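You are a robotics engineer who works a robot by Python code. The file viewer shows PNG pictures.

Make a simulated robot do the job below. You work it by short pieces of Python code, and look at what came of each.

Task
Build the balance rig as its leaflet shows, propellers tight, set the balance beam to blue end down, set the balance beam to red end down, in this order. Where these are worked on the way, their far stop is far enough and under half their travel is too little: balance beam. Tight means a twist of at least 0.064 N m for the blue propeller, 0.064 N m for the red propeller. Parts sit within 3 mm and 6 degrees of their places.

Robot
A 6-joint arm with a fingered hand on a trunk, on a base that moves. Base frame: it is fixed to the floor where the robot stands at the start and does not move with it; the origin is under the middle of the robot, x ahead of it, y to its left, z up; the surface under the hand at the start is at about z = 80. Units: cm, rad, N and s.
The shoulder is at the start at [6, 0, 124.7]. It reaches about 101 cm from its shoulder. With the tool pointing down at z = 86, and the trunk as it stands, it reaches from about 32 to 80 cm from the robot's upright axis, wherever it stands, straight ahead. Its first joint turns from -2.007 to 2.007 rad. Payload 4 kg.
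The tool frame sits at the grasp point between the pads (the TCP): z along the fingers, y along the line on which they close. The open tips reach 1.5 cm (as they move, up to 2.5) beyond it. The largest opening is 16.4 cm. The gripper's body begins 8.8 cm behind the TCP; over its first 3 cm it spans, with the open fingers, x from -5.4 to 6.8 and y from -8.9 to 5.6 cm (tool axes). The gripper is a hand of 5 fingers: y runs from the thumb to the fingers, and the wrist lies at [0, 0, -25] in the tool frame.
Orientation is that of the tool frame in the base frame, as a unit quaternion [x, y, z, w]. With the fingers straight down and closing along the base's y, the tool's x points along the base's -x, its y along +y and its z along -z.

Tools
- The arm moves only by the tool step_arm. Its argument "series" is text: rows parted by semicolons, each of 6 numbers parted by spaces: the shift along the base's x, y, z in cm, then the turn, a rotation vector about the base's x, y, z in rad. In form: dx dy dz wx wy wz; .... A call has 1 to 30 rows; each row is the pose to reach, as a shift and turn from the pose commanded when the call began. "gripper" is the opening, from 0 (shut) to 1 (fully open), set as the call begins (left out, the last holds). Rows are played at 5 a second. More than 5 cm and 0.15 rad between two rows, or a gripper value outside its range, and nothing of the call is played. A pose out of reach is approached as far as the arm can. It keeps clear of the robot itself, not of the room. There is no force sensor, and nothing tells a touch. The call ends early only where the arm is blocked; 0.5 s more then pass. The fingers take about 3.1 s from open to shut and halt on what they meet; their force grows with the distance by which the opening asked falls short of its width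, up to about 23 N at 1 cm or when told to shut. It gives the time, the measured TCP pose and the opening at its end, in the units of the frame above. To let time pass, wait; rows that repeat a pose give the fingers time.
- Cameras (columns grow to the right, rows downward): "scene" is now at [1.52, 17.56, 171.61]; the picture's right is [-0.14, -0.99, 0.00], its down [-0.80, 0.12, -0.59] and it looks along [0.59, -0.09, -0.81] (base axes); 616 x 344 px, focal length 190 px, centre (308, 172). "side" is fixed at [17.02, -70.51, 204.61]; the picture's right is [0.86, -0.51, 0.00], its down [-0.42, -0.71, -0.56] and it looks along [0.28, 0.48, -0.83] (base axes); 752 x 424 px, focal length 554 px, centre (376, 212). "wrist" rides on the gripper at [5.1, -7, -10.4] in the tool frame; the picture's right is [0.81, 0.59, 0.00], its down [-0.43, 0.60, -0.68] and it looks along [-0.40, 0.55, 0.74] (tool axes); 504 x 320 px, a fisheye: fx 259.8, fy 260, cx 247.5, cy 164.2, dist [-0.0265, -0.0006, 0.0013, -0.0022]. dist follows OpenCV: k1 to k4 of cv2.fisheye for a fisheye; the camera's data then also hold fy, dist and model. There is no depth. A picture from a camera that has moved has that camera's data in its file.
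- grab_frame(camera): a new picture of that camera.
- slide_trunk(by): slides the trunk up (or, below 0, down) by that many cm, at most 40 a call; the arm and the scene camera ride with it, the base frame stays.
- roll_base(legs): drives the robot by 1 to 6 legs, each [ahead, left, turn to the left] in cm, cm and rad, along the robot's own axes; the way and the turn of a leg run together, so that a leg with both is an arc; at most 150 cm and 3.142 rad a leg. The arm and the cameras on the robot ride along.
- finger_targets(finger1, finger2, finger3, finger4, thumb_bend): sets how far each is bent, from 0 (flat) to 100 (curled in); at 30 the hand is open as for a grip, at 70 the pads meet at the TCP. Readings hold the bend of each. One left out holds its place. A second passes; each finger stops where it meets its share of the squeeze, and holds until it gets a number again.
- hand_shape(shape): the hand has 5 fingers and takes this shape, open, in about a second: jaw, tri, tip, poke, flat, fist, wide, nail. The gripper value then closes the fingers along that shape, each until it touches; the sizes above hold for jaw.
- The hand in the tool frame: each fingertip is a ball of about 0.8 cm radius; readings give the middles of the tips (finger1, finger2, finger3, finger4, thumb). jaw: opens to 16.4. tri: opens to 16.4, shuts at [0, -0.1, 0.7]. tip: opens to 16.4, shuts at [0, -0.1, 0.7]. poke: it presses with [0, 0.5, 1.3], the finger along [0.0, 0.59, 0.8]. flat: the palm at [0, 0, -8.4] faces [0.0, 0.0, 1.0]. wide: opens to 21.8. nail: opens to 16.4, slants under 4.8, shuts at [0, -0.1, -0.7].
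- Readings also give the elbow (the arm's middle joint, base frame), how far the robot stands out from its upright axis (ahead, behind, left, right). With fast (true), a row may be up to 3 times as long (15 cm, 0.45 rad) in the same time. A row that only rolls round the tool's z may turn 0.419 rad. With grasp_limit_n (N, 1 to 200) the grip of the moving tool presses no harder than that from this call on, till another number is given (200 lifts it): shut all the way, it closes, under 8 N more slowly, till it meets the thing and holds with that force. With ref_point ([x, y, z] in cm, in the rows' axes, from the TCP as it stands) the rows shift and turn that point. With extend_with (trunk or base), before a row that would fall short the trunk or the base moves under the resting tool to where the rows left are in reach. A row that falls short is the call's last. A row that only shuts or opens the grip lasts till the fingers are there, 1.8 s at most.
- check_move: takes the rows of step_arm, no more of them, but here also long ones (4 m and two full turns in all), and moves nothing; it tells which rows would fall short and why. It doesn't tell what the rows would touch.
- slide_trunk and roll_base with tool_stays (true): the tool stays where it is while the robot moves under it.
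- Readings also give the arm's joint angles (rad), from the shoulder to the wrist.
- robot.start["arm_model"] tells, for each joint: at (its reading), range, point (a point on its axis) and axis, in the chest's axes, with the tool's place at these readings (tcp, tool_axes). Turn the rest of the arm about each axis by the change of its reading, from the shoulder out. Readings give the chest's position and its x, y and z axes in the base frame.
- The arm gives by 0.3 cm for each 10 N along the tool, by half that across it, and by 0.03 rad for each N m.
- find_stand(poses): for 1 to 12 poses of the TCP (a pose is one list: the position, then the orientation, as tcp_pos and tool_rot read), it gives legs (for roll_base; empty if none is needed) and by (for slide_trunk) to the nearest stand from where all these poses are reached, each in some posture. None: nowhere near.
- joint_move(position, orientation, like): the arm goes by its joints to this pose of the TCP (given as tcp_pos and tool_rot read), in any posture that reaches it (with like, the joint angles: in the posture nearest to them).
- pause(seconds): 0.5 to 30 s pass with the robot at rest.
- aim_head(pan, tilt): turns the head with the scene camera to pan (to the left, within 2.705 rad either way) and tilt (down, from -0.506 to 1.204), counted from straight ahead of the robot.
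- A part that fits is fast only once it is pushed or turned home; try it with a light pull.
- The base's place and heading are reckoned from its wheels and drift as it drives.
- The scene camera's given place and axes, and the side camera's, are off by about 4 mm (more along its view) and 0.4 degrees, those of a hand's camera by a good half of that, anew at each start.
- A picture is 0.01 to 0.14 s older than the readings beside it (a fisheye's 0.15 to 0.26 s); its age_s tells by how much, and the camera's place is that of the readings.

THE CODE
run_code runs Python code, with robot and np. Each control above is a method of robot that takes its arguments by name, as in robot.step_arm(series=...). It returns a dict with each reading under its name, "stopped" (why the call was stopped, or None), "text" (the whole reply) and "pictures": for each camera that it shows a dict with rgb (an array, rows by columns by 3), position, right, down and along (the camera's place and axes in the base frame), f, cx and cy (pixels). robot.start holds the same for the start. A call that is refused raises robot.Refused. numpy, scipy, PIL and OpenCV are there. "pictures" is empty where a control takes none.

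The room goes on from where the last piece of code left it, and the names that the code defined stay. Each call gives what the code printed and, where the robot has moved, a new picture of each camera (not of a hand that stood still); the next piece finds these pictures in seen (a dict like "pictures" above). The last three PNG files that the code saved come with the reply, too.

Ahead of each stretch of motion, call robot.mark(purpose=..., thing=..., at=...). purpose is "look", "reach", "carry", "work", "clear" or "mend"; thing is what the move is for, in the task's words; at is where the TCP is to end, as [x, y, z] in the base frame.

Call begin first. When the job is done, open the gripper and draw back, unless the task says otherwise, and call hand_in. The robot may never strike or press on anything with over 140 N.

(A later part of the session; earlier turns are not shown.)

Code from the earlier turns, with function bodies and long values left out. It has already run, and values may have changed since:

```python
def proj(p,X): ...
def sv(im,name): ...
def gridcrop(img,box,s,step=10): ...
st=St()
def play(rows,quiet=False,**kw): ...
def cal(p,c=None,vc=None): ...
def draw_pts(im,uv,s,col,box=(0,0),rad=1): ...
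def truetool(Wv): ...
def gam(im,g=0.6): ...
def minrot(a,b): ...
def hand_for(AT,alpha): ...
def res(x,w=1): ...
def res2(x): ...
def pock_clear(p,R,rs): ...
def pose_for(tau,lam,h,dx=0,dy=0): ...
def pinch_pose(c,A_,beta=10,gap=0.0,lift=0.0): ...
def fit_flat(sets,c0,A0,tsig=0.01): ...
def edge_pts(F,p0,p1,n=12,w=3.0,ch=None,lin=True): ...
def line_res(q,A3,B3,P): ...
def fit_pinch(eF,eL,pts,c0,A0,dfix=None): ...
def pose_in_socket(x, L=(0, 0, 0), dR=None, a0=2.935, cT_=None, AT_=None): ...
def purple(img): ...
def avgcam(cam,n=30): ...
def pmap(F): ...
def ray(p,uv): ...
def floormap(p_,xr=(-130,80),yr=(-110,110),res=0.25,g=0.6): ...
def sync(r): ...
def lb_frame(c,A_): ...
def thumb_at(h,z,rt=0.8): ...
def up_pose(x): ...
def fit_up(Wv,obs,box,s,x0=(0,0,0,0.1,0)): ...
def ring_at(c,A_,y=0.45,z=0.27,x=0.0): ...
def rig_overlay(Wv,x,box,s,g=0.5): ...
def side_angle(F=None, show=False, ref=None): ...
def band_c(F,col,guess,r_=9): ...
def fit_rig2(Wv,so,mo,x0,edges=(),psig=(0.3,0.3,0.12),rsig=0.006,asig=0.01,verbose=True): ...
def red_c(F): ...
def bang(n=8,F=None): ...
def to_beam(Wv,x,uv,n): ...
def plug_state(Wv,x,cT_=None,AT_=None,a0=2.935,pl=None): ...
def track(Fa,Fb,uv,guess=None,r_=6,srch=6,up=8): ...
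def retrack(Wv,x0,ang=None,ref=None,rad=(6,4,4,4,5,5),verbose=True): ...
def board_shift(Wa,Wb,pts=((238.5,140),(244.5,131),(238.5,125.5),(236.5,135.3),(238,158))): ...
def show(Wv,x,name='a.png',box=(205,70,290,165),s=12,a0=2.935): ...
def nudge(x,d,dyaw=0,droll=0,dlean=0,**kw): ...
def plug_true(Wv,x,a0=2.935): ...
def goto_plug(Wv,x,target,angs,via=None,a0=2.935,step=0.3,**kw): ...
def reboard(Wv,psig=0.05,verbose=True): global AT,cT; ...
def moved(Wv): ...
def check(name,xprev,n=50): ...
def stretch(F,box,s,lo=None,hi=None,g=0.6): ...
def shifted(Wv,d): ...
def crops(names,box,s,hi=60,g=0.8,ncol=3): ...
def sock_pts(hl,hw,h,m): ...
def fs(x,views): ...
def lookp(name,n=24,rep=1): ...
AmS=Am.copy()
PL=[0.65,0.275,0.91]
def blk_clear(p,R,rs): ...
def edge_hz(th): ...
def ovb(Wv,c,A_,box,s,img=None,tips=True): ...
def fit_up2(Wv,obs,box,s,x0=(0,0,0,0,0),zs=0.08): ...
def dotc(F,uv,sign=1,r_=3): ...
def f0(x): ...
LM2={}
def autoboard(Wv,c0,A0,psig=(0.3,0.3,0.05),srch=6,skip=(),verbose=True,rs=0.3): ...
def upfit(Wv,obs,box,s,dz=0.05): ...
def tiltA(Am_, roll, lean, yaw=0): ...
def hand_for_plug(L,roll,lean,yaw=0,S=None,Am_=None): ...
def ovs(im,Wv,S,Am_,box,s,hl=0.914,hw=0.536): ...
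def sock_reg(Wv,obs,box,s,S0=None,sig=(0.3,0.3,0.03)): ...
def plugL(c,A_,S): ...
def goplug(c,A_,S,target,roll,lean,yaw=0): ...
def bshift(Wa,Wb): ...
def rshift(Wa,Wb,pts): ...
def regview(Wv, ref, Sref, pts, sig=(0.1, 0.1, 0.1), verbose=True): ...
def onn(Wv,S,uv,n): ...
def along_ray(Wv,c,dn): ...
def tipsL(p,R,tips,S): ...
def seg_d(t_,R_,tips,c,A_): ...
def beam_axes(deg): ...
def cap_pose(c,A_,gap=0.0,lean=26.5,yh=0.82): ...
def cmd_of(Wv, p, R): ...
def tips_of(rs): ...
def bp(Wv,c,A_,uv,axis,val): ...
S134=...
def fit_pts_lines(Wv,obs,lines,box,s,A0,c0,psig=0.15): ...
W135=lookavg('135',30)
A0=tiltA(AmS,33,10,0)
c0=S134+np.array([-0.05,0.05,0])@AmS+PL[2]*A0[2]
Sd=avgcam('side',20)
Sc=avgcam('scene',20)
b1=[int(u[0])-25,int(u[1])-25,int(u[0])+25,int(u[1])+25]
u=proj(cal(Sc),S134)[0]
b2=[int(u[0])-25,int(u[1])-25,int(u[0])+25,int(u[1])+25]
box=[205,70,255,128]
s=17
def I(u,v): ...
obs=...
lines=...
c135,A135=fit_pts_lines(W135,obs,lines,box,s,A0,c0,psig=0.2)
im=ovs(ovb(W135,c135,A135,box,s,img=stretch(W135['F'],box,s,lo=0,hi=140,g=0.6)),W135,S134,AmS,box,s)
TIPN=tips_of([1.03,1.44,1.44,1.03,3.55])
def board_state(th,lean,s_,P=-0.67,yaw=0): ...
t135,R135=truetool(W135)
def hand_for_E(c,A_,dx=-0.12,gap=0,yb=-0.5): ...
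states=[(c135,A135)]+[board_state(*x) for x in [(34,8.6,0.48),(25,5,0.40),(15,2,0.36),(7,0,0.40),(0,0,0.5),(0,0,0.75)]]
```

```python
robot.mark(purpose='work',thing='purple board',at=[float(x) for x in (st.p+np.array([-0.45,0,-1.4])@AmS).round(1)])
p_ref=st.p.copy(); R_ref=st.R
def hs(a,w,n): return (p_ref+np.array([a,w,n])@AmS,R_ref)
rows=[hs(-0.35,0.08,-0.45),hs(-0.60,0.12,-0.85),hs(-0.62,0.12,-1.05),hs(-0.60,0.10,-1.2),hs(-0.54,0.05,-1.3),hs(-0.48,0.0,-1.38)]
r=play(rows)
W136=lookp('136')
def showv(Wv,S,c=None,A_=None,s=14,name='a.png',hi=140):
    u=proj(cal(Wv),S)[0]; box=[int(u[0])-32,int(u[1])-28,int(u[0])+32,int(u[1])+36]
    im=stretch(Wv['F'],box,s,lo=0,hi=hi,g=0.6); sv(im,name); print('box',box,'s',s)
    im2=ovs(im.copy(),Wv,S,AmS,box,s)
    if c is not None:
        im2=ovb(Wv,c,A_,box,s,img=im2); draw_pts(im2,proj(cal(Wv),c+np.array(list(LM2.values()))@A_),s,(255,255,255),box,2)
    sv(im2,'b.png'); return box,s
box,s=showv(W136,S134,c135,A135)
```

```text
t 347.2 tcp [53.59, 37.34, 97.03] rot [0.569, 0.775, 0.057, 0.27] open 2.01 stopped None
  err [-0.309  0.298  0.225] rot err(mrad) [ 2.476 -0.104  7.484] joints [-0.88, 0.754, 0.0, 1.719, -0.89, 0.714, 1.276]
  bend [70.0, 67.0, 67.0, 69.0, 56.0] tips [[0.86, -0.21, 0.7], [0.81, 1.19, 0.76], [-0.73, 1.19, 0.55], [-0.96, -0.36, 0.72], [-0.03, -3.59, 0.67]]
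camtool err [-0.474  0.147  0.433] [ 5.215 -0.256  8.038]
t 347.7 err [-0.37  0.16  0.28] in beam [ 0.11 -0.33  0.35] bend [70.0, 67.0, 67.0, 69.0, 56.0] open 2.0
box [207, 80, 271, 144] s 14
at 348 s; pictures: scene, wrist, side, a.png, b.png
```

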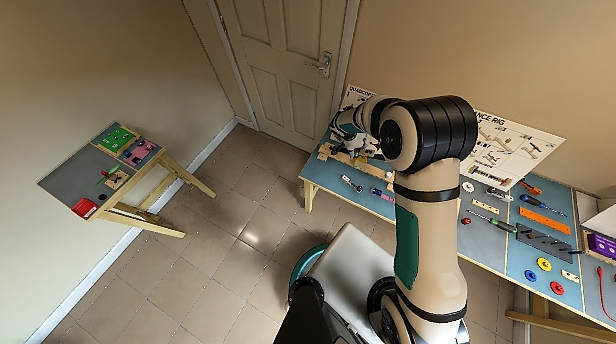

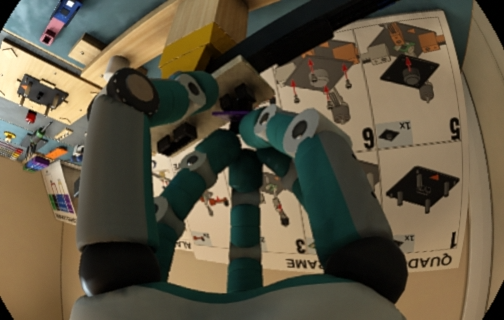

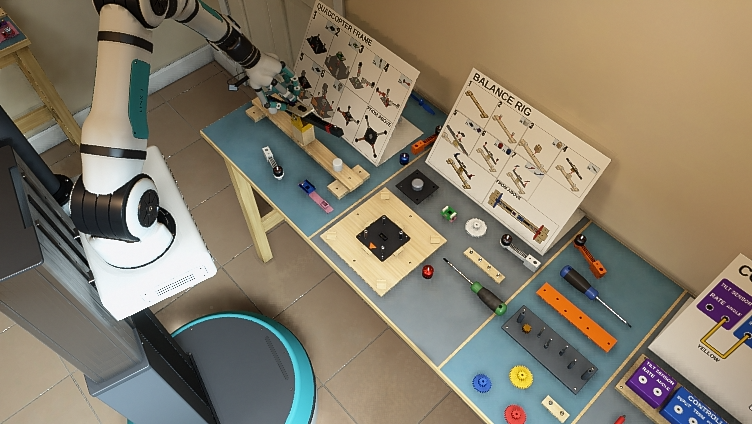

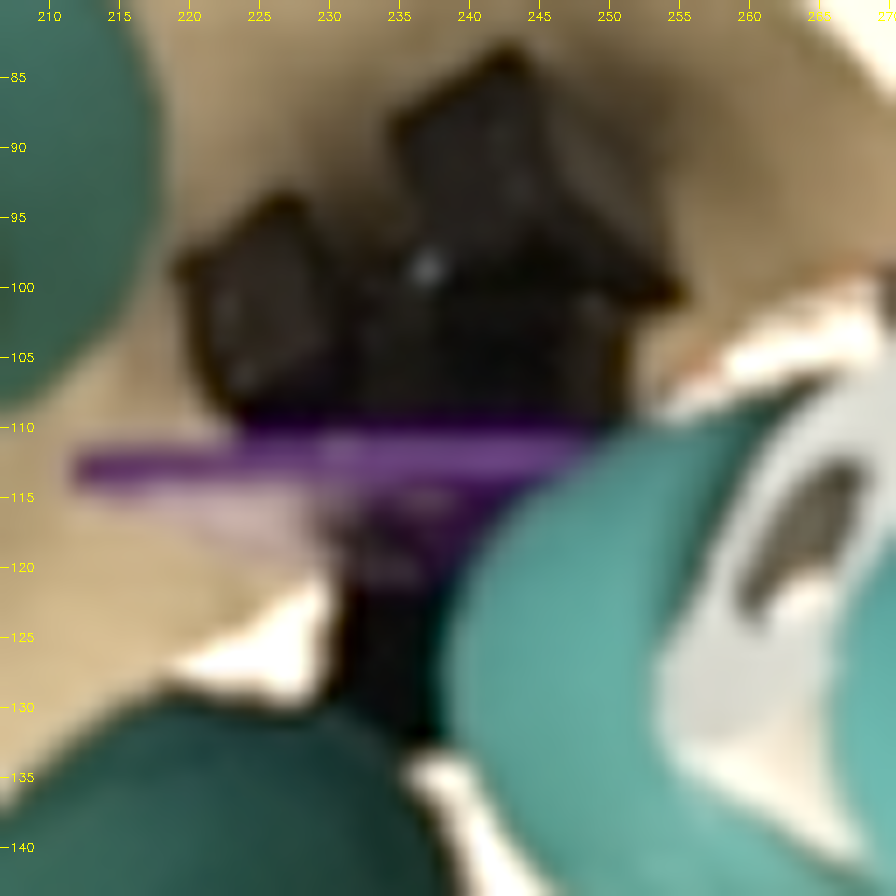

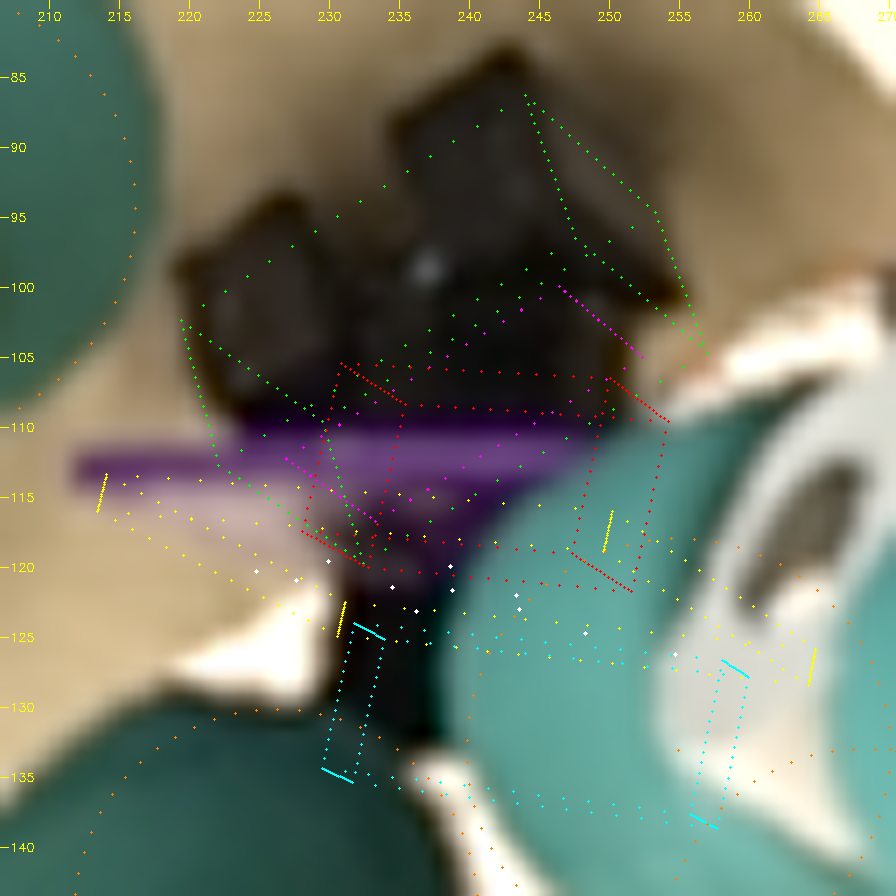

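```python
def I(u,v): return ((u-box[0]+.5)*s,(v-box[1]+.5)*s)
S136=sock_reg(W136,{'FLb':I(243.0,82.6),'Lr':I(234.2,88.0),'Rl':I(227.2,93.0),'FRb':I(218.8,98.5),'BLt':I(255.5,101.2)},box,s,S0=S134,sig=(0.3,0.3,0.3))
obs=[([-1.19,-.98,0],I(211.4,114.6),1),([-1.19,-.98,-.16],I(211.6,111.6),0.8),([-.92,.68,0],I(230.2,121.8),0.6),([.65,-.275,-.91],I(248,100.2),0.3)]
lines=[([-1.19,-.98,-.16],[1.19,-.98,-.16],I(226,110.6),1),([-1.19,-.98,-.16],[1.19,-.98,-.16],I(245,110.0),1),([-1.19,-.98,0],[1.19,-.98,0],I(243,113.6),0.7),([-1.19,-.98,0],[-1.19,.98,0],I(226,120),0.7),([-.92,.68,0],[-.92,.68,.67],I(229.8,127),0.7),([.65,.275,-.91],[.65,.275,-.16],I(251.5,106),0.6),([-.92,.95,.67],[.92,.95,.67],I(237,133),0.5)]
c136,A136=fit_pts_lines(W136,obs,lines,box,s,tiltA(AmS,29,8,0),c135+(S136-S134),psig=0.2)
plugL(c136,A136,S136)
showv(W136,S136,c136,A136)
t_,R_=truetool(W136); print(tipsL(t_,R_,W136['tips'],S136))
```

```text
socket offset [ 0.02  -0.004 -0.296] [-0.  -0.  -0.3  0.5  0.1 -0.1 -0.1  0.1  0.4 -0.4]
fit [-0.16  0.03  0.08  0.01  0.02 -0.01] [ 0.  -0.3  0.2  0.   0.2 -0.3 -0.3  0.3  0.4  0.1 -0.4  0.6  0.   0.2
 -0.1]
PLUG [ 0.123 -0.109  0.04 ] yaw,roll,lean [ 0.1 29.2  9.4] corners BL,FL,BR,FR [[0.69, 0.22, 0.31], [0.69, -0.33, 0.4], [-0.44, 0.11, -0.32], [-0.44, -0.43, -0.23]]
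box [206, 76, 270, 140] s 14
[[ 0.51 -0.26  2.51]
 [ 0.49  1.04  2.92]
 [-1.05  0.97  3.1 ]
 [-1.29 -0.35  2.28]
 [-0.39 -3.3   0.94]]
at 348 s; pictures: a.png, b.png
```

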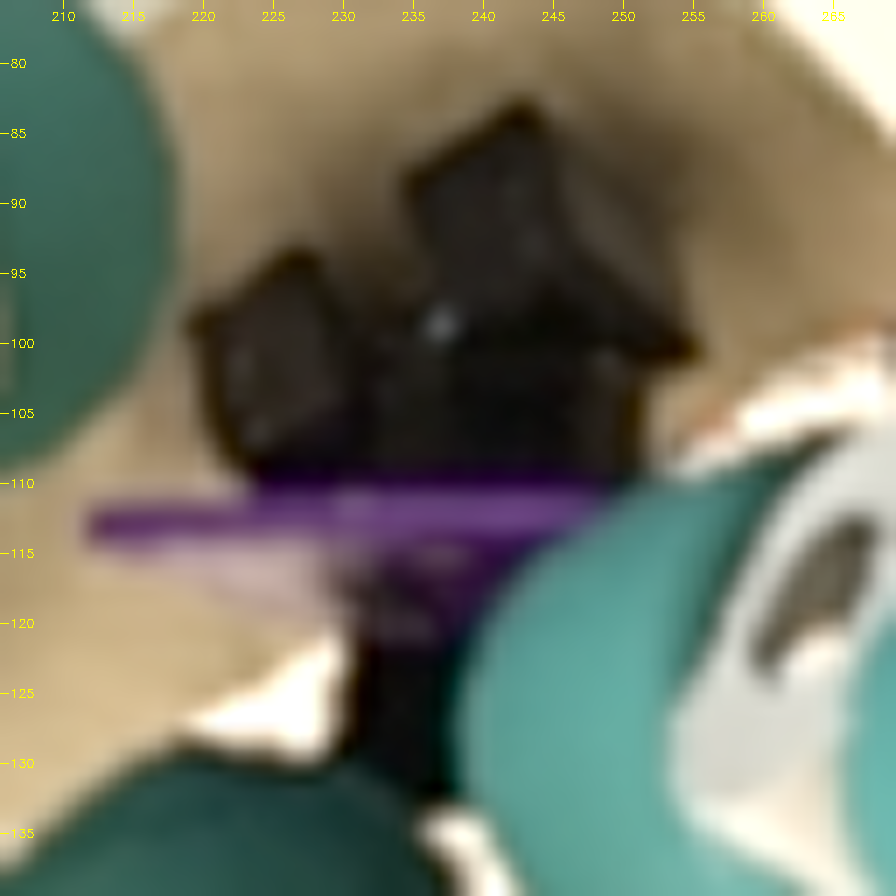

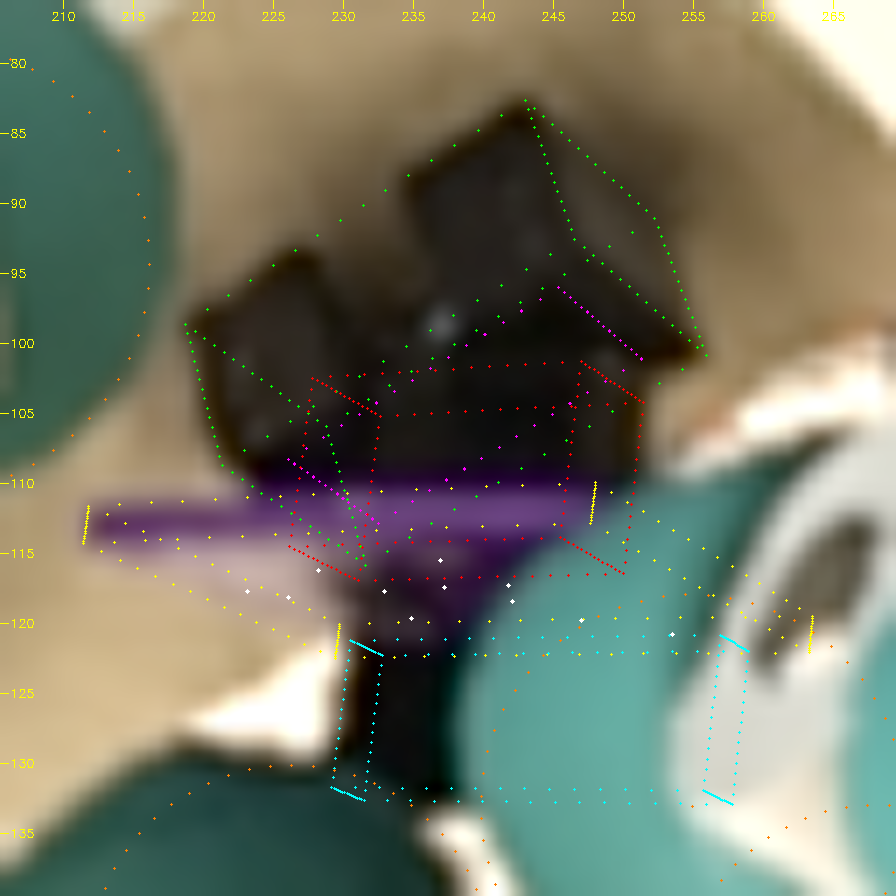

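```python
r=play([hs(-0.42,-0.02,-1.38),hs(-0.34,-0.05,-1.38)])
W137=lookp('137')
box,s=showv(W137,S136,c136,A136)
```

```text
t 348.5 tcp [53.52, 37.25, 97.01] rot [0.569, 0.775, 0.057, 0.27] open 2.02 stopped None
  err [-0.303  0.09   0.254] rot err(mrad) [ 2.476 -0.104  7.484] joints [-0.881, 0.756, 0.0, 1.717, -0.89, 0.716, 1.276]
  bend [70.0, 67.0, 67.0, 69.0, 56.0] tips [[0.8, -0.19, 0.64], [0.81, 1.19, 0.76], [-0.73, 1.19, 0.55], [-0.96, -0.36, 0.72], [-0.03, -3.59, 0.67]]
camtool err [-0.396  0.089  0.429] [4.158 1.264 7.578]
t 349.1 err [-0.28  0.08  0.26] in beam [ 0.03 -0.26  0.3 ] bend [70.0, 67.0, 67.0, 69.0, 56.0] open 2.01
box [205, 78, 269, 142] s 14
at 349 s; pictures: scene, wrist, side, a.png, b.png
```

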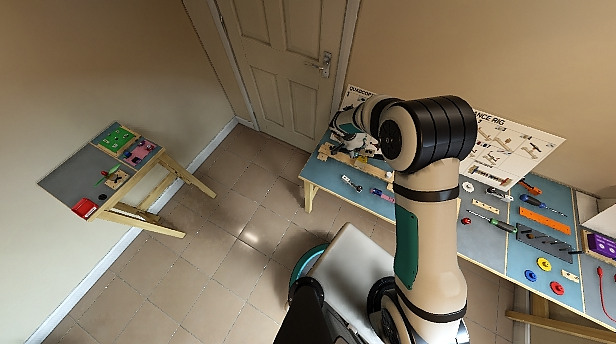

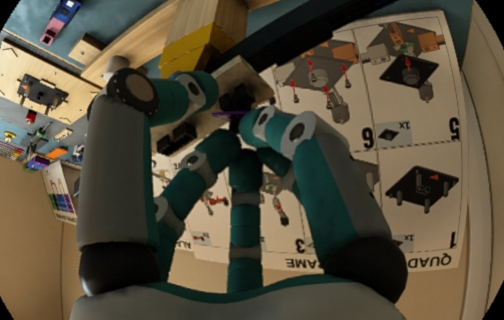

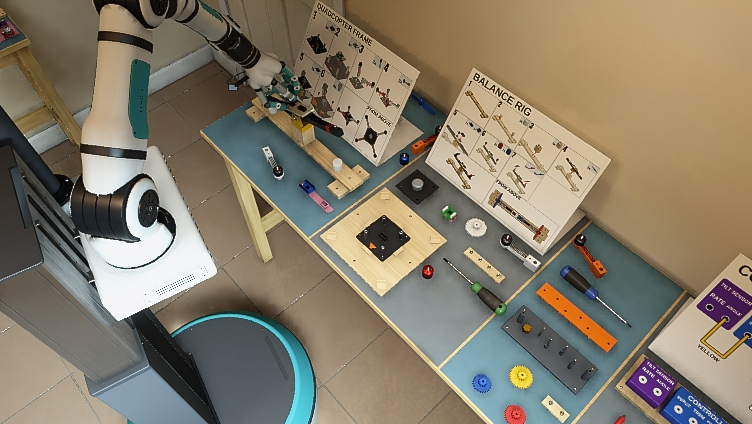

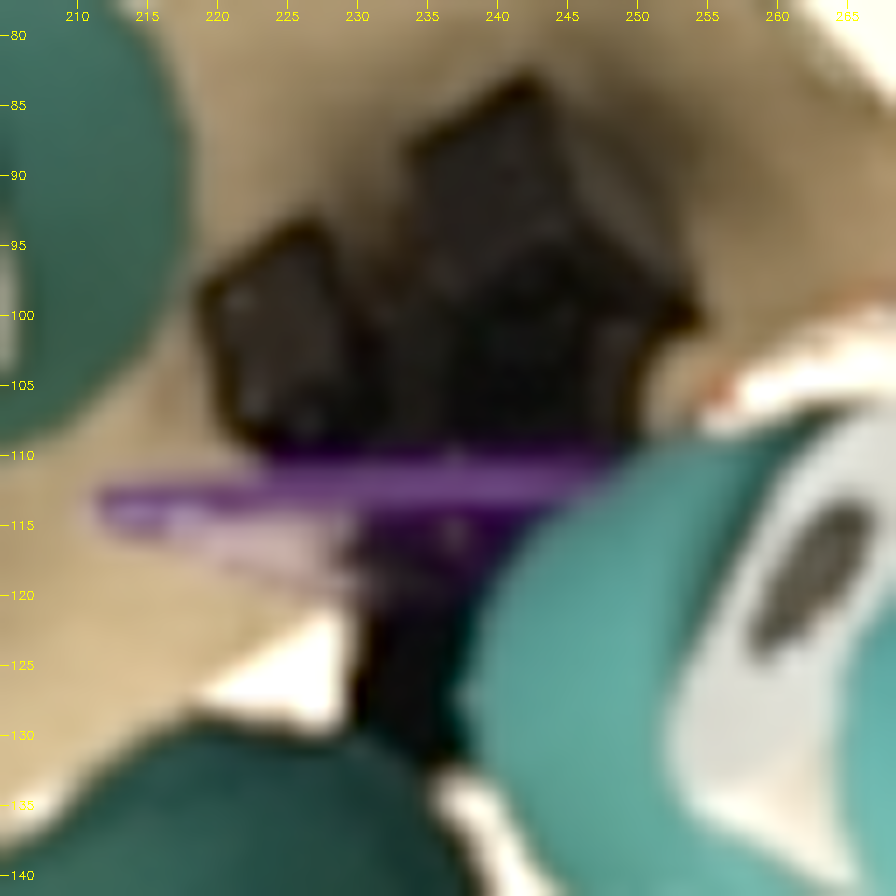

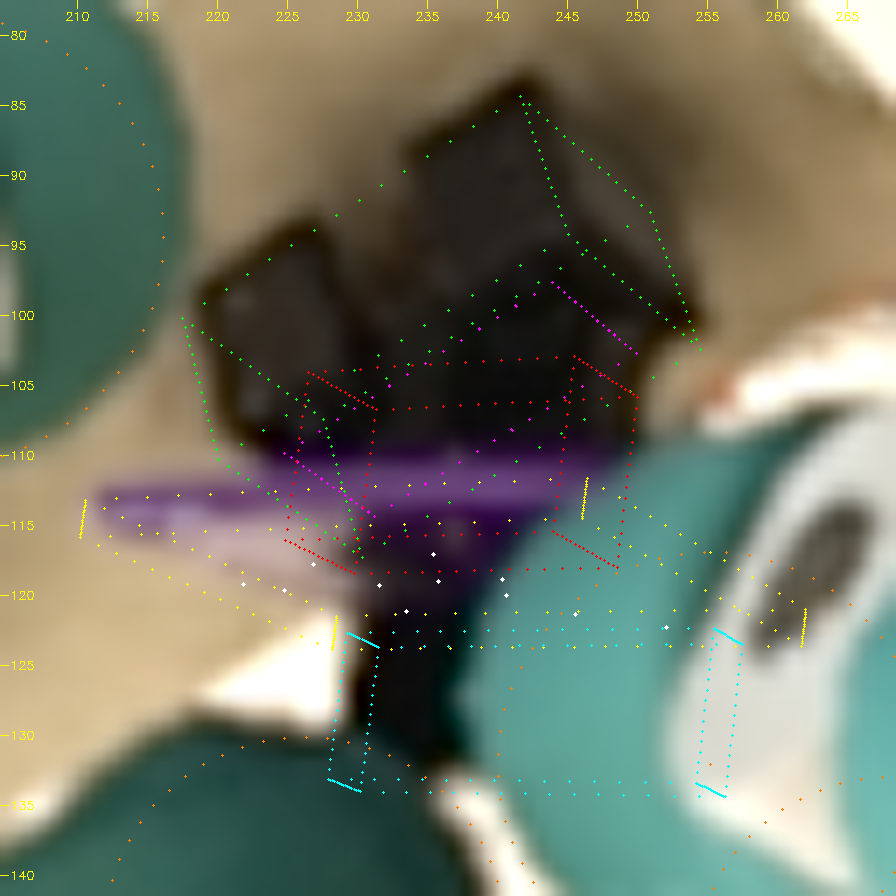

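```python
r=play([hs(-0.26,-0.08,-1.37),hs(-0.17,-0.10,-1.37)])
W138=lookp('138')
box,s=showv(W138,S136,c136,A136)
```

```text
t 349.9 tcp [53.36, 37.53, 96.96] rot [0.569, 0.775, 0.056, 0.27] open 1.99 stopped None
  err [-0.38   0.222  0.256] rot err(mrad) [0.931 1.039 6.943] joints [-0.883, 0.759, 0.0, 1.716, -0.89, 0.717, 1.279]
  bend [69.0, 67.0, 67.0, 69.0, 56.0] tips [[0.95, -0.25, 0.61], [0.81, 1.19, 0.76], [-0.73, 1.19, 0.55], [-0.96, -0.36, 0.72], [-0.03, -3.59, 0.67]]
camtool err [-0.391  0.094  0.225] [1.895 3.375 7.786]
t 350.4 err [-0.41  0.21  0.24] in beam [ 0.19 -0.36  0.32] bend [69.0, 67.0, 67.0, 69.0, 56.0] open 1.99
box [203, 79, 267, 143] s 14
at 350 s; pictures: scene, wrist, side, a.png, b.png
```

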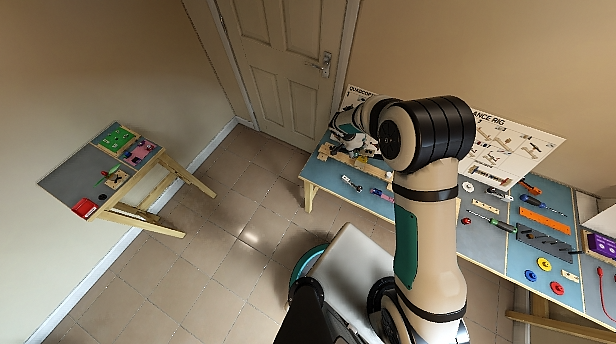

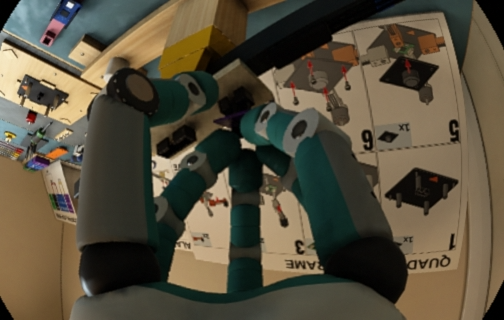

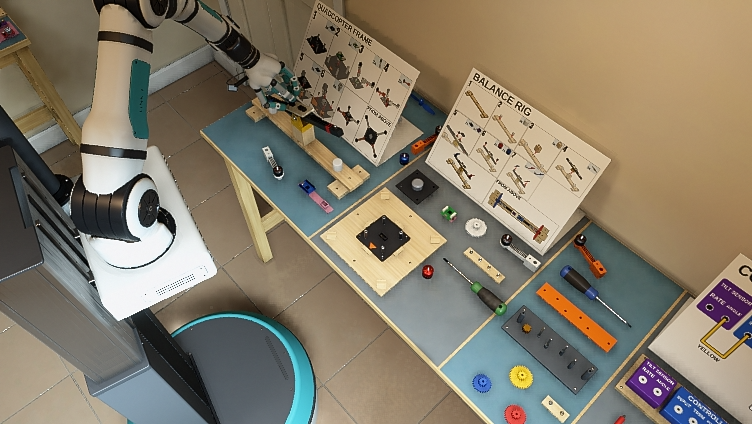

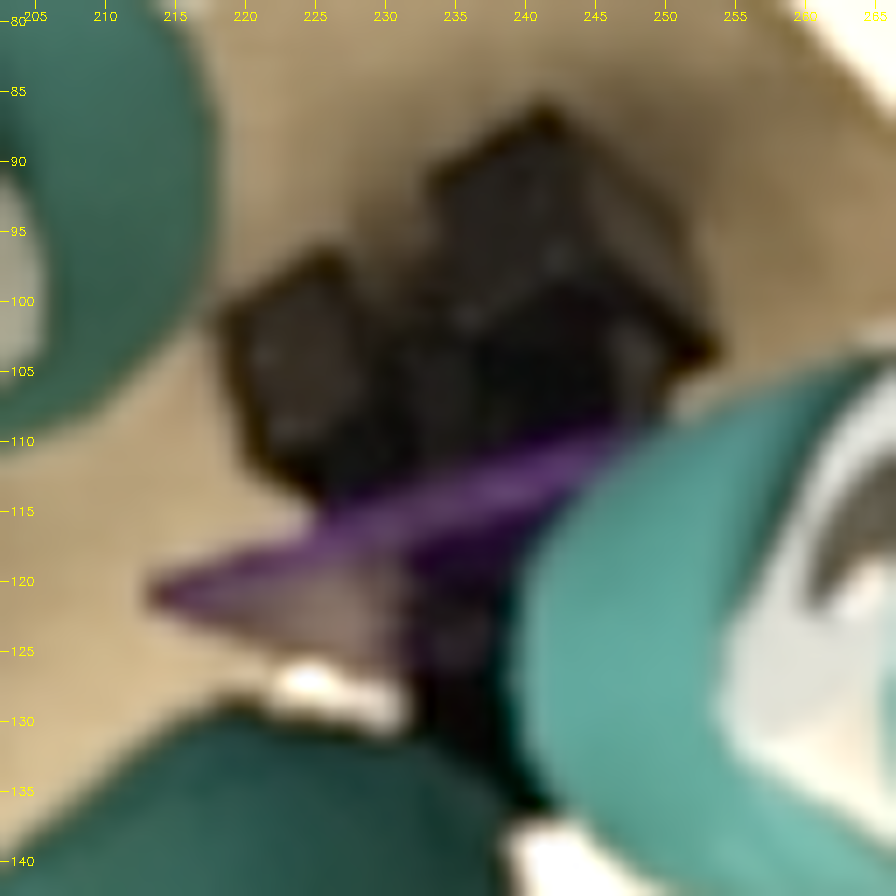

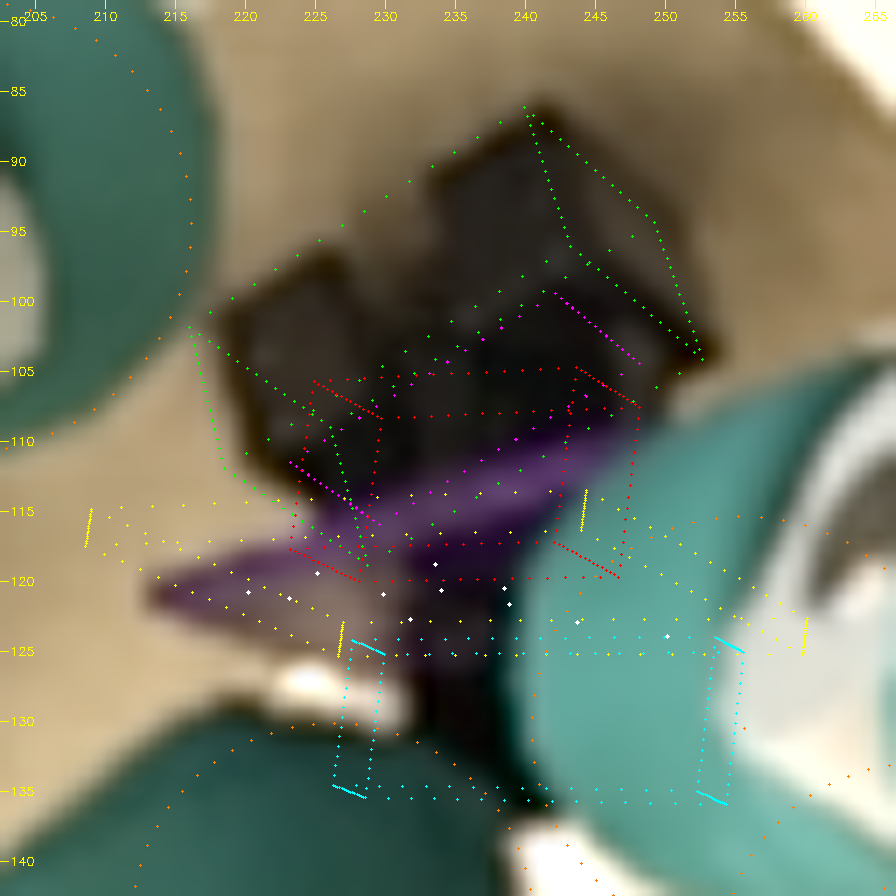

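```python
S138=sock_reg(W138,{'FLb':I(241.6,85.8),'Lr':I(232.8,91.2),'Rl':I(226.2,96.0),'FRb':I(217.8,101.5),'BLt':I(254.2,104.2)},box,s,S0=S134,sig=(0.3,0.3,0.3))
obs=[([-1.19,-.98,0],I(212.8,122.3),0.8),([-1.19,-.98,-.16],I(212.2,119.5),0.8),([-.92,.68,0],I(231,127.2),0.5)]
lines=[([-1.19,-.98,-.16],[1.19,-.98,-.16],I(227,114.5),1),([-1.19,-.98,-.16],[1.19,-.98,-.16],I(243,109.3),1),([-1.19,-.98,0],[1.19,-.98,0],I(238,115.3),0.7),([-1.19,-.98,0],[-1.19,.98,0],I(225,125.8),0.7),([-.92,.68,0],[-.92,.68,.67],I(231.8,129),0.7),([.65,.275,-.91],[.65,.275,-.16],I(250.3,106.5),0.6),([.65,-.275,-.91],[.65,-.275,-.16],I(246.3,104.5),0.5),([-.92,.95,.67],[.92,.95,.67],I(241,137),0.5)]
c138,A138=fit_pts_lines(W138,obs,lines,box,s,tiltA(AmS,15,8,0),S138+np.array([0,0,-0.05])@AmS+0.91*tiltA(AmS,15,8,0)[2],psig=0.15)
plugL(c138,A138,S138)
showv(W138,S138,c138,A138,hi=90)
t_,R_=truetool(W138); print(tipsL(t_,R_,W138['tips'],S138))
```

```text
socket offset [ 0.122  0.026 -0.264] [ 0.1  0.  -0.1  0.4 -0.1 -0.1 -0.2  0.   0.2 -0.3]
fit [-0.11  0.08  0.04 -0.01  0.04 -0.02] [ 0.  -0.3  0.3 -0.2  0.4 -0.1  0.2  0.3 -0.9  0.7 -0.1  0.5  0.6 -0.2]
PLUG [ 0.082 -0.123  0.025] yaw,roll,lean [ 0.2 14.7 10.3] corners BL,FL,BR,FR [[0.71, 0.18, 0.14], [0.71, -0.36, 0.24], [-0.55, 0.12, -0.19], [-0.54, -0.43, -0.09]]
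box [205, 79, 269, 143] s 14
[[ 0.82 -0.46  2.41]
 [ 0.7   0.91  2.89]
 [-0.84  0.84  3.08]
 [-1.09 -0.48  2.26]
 [-0.19 -3.44  0.93]]
at 350 s; pictures: a.png, b.png
```

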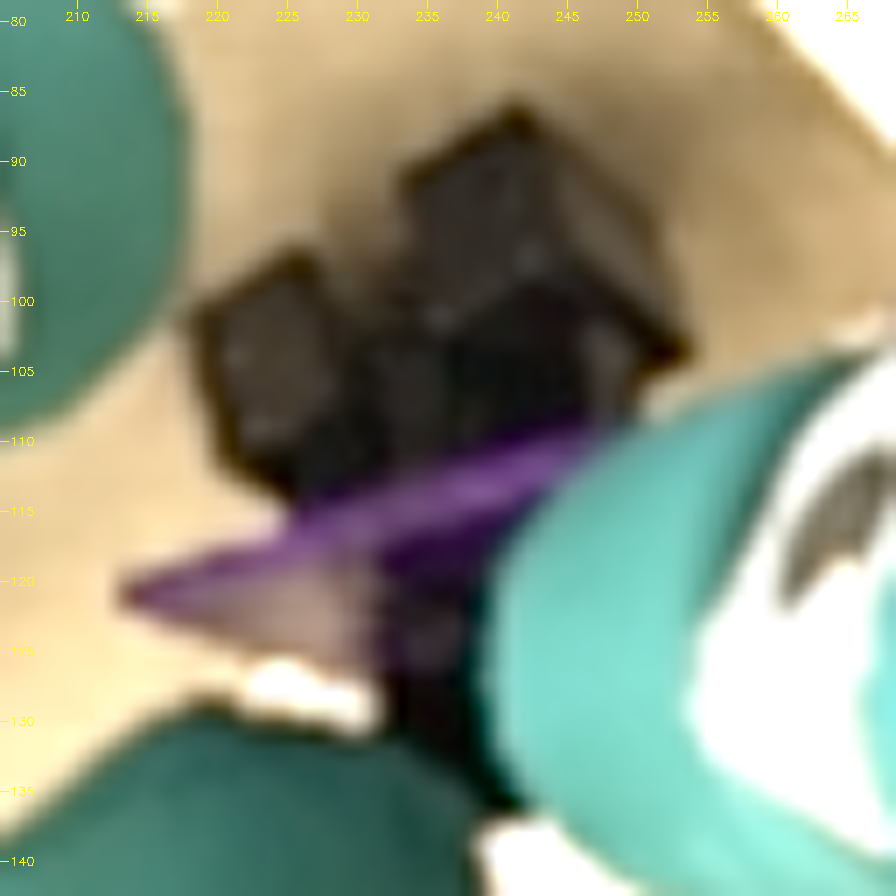

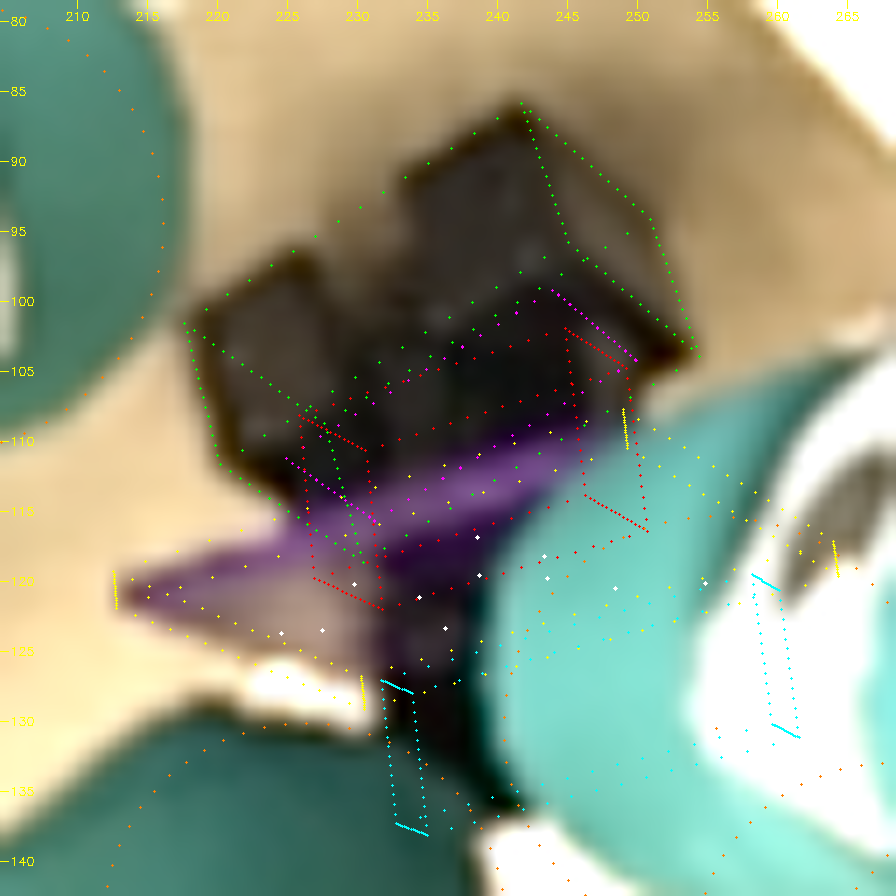

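```python
r=play([hs(-0.16,-0.22,-1.39),hs(-0.15,-0.36,-1.43)])
W139=lookp('139')
box,s=showv(W139,S138,c138,A138,hi=110)
```

```text
t 351.2 tcp [53.15, 37.49, 96.8] rot [0.569, 0.775, 0.056, 0.27] open 2.08 stopped None
  err [-0.337  0.238  0.158] rot err(mrad) [0.931 1.039 6.943] joints [-0.888, 0.757, 0.0, 1.723, -0.894, 0.717, 1.288]
  bend [69.0, 67.0, 67.0, 69.0, 56.0] tips [[0.91, -0.2, 0.59], [0.81, 1.19, 0.76], [-0.73, 1.19, 0.55], [-0.96, -0.36, 0.72], [-0.03, -3.59, 0.67]]
camtool err [-0.49   0.011  0.246] [3.248 2.17  8.18 ]
t 351.9 err [-0.39  0.23  0.13] in beam [ 0.24 -0.33  0.23] bend [69.0, 67.0, 67.0, 69.0, 56.0] open 2.0
box [207, 82, 271, 146] s 14
at 352 s; pictures: scene, wrist, side, a.png, b.png
```

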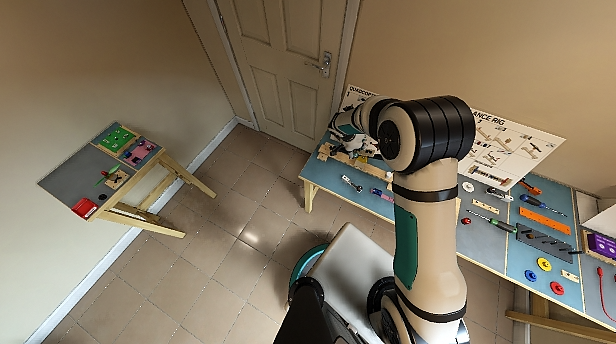

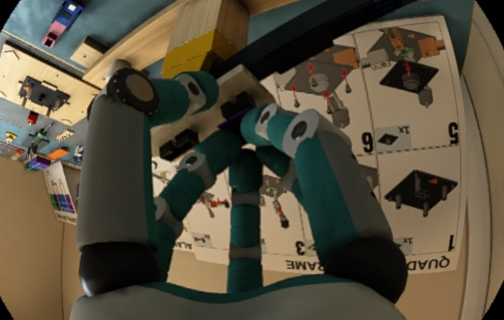

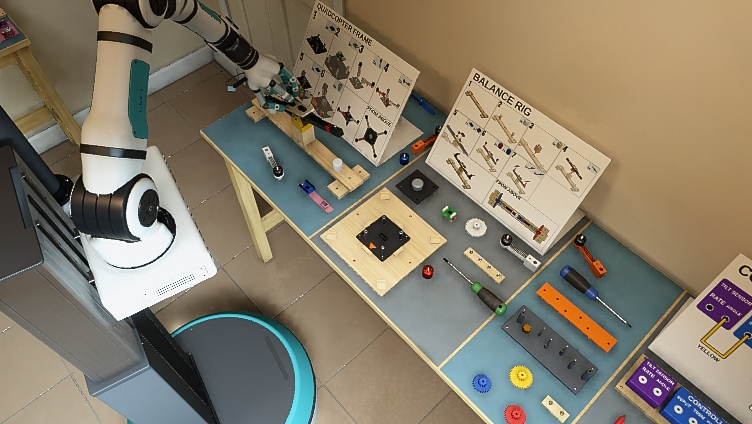

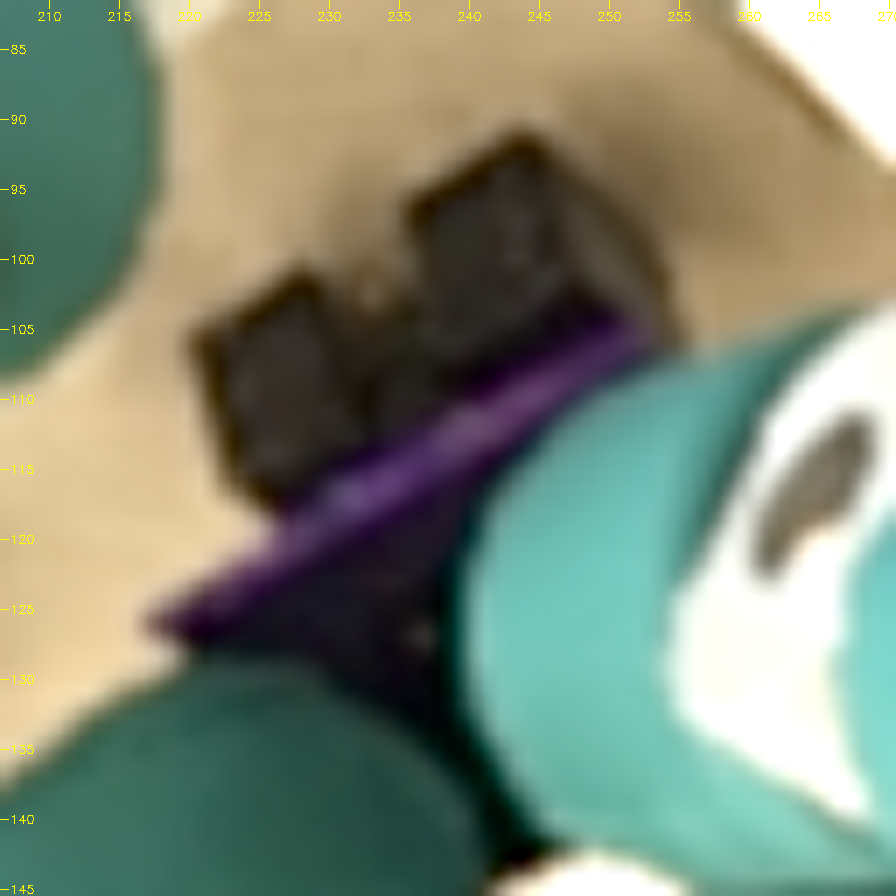

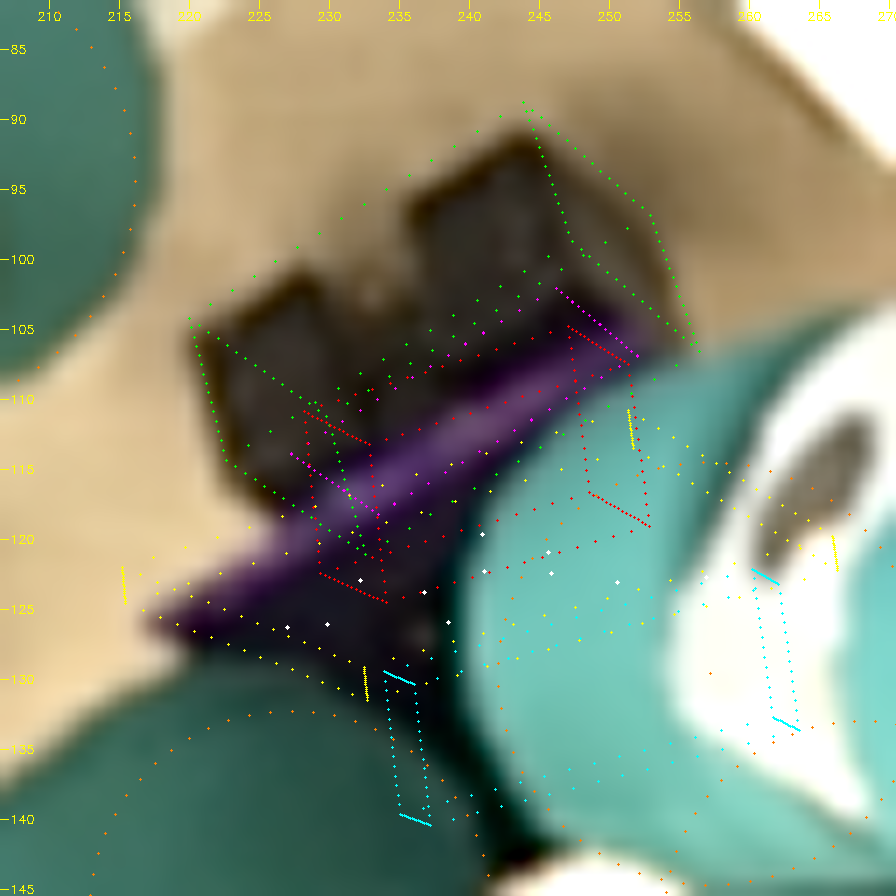

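```python
S139=sock_reg(W139,{'FLb':I(244.2,90.6),'Lr':I(235.2,96.2),'Rl':I(228.4,100.4),'FRb':I(219.8,105.8),'FRt':I(222.6,116.6)},box,s,S0=S134,sig=(0.1,0.1,0.1))
obs=[([-1.19,-.98,0],I(217.0,127.2),0.8),([-1.19,-.98,-.16],I(216.2,124.6),0.8),([1.19,-.98,-.16],I(252.2,103.6),0.4)]
lines=[([-1.19,-.98,-.16],[1.19,-.98,-.16],I(230,115.8),1),([-1.19,-.98,-.16],[1.19,-.98,-.16],I(246,106.7),1),([-1.19,-.98,0],[1.19,-.98,0],I(238,115.0),0.7),([-1.19,-.98,0],[-1.19,.98,0],I(220.5,128.8),0.4),([-.92,.95,.67],[.92,.95,.67],I(244,143.6),0.7)]
for lean0 in (0,):
    Ai=tiltA(AmS,2,lean0,0)
    c139,A139=fit_pts_lines(W139,obs,lines,box,s,Ai,S139+np.array([0,0,-0.1])@AmS+0.91*Ai[2],psig=0.15)
    plugL(c139,A139,S139)
showv(W139,S139,c139,A139,hi=70)
t_,R_=truetool(W139); print(tipsL(t_,R_,W139['tips'],S139))
print('ray',((S139-cal(W139)['position'])@AmS.T).round(2))
```

```text
socket offset [ 0.12  -0.038 -0.068] [-0.1 -0.1 -0.1  0.   0.1  0.1  0.2  0.3  0.  -0.2]
fit [-0.03  0.01  0.03 -0.08 -0.03 -0.09] [-0.  -0.3  0.1  0.1 -0.2 -0.1  0.5  0.1 -0.5  0.2 -0.1]
PLUG [-0.076 -0.047 -0.071] yaw,roll,lean [ 5.  -3.   1.2] corners BL,FL,BR,FR [[0.55, 0.28, -0.11], [0.59, -0.26, -0.1], [-0.75, 0.17, -0.04], [-0.7, -0.38, -0.03]]
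box [207, 84, 271, 148] s 14
[[ 0.93 -0.61  2.13]
 [ 0.72  0.72  2.64]
 [-0.82  0.65  2.82]
 [-1.08 -0.59  2.1 ]
 [-0.17 -3.63  0.67]]
ray [-4.97 11.48 -9.46]
at 352 s; pictures: a.png, b.png
```

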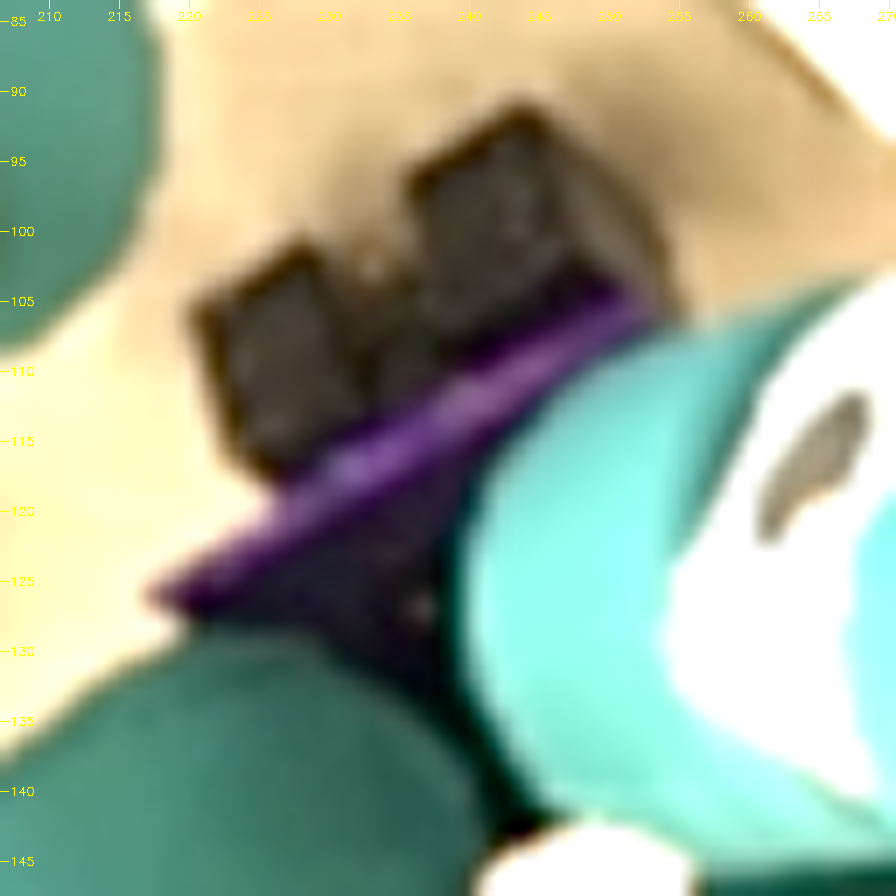

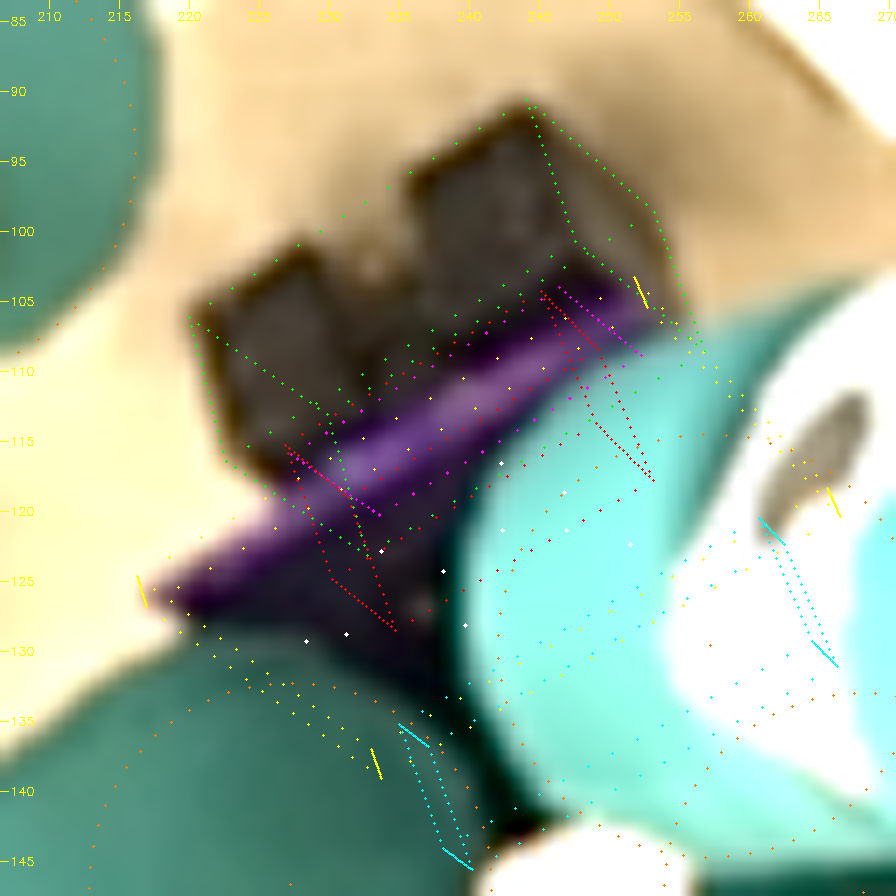

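```python
r=play([hs(-0.14,-0.34,-1.58),hs(-0.13,-0.33,-1.75)])
W140=lookp('140')
box,s=showv(W140,S139,c139,A139,hi=110)
```

```text
t 352.8 tcp [53.09, 37.34, 96.58] rot [0.57, 0.774, 0.057, 0.27] open 2.09 stopped None
  err [-0.445  0.175  0.245] rot err(mrad) [ 3.128 -0.536  4.797] joints [-0.887, 0.761, 0.0, 1.723, -0.897, 0.714, 1.293]
  bend [70.0, 67.0, 67.0, 69.0, 56.0] tips [[0.92, -0.12, 0.54], [0.81, 1.19, 0.76], [-0.73, 1.19, 0.55], [-1.08, -0.28, 0.7], [-0.03, -3.59, 0.67]]
camtool err [-0.508  0.129  0.304] [2.666 0.572 6.786]
t 353.3 err [-0.46  0.18  0.23] in beam [ 0.17 -0.41  0.31] bend [70.0, 67.0, 67.0, 69.0, 56.0] open 2.1
box [208, 88, 272, 152] s 14
at 353 s; pictures: scene, wrist, side, a.png, b.png
```

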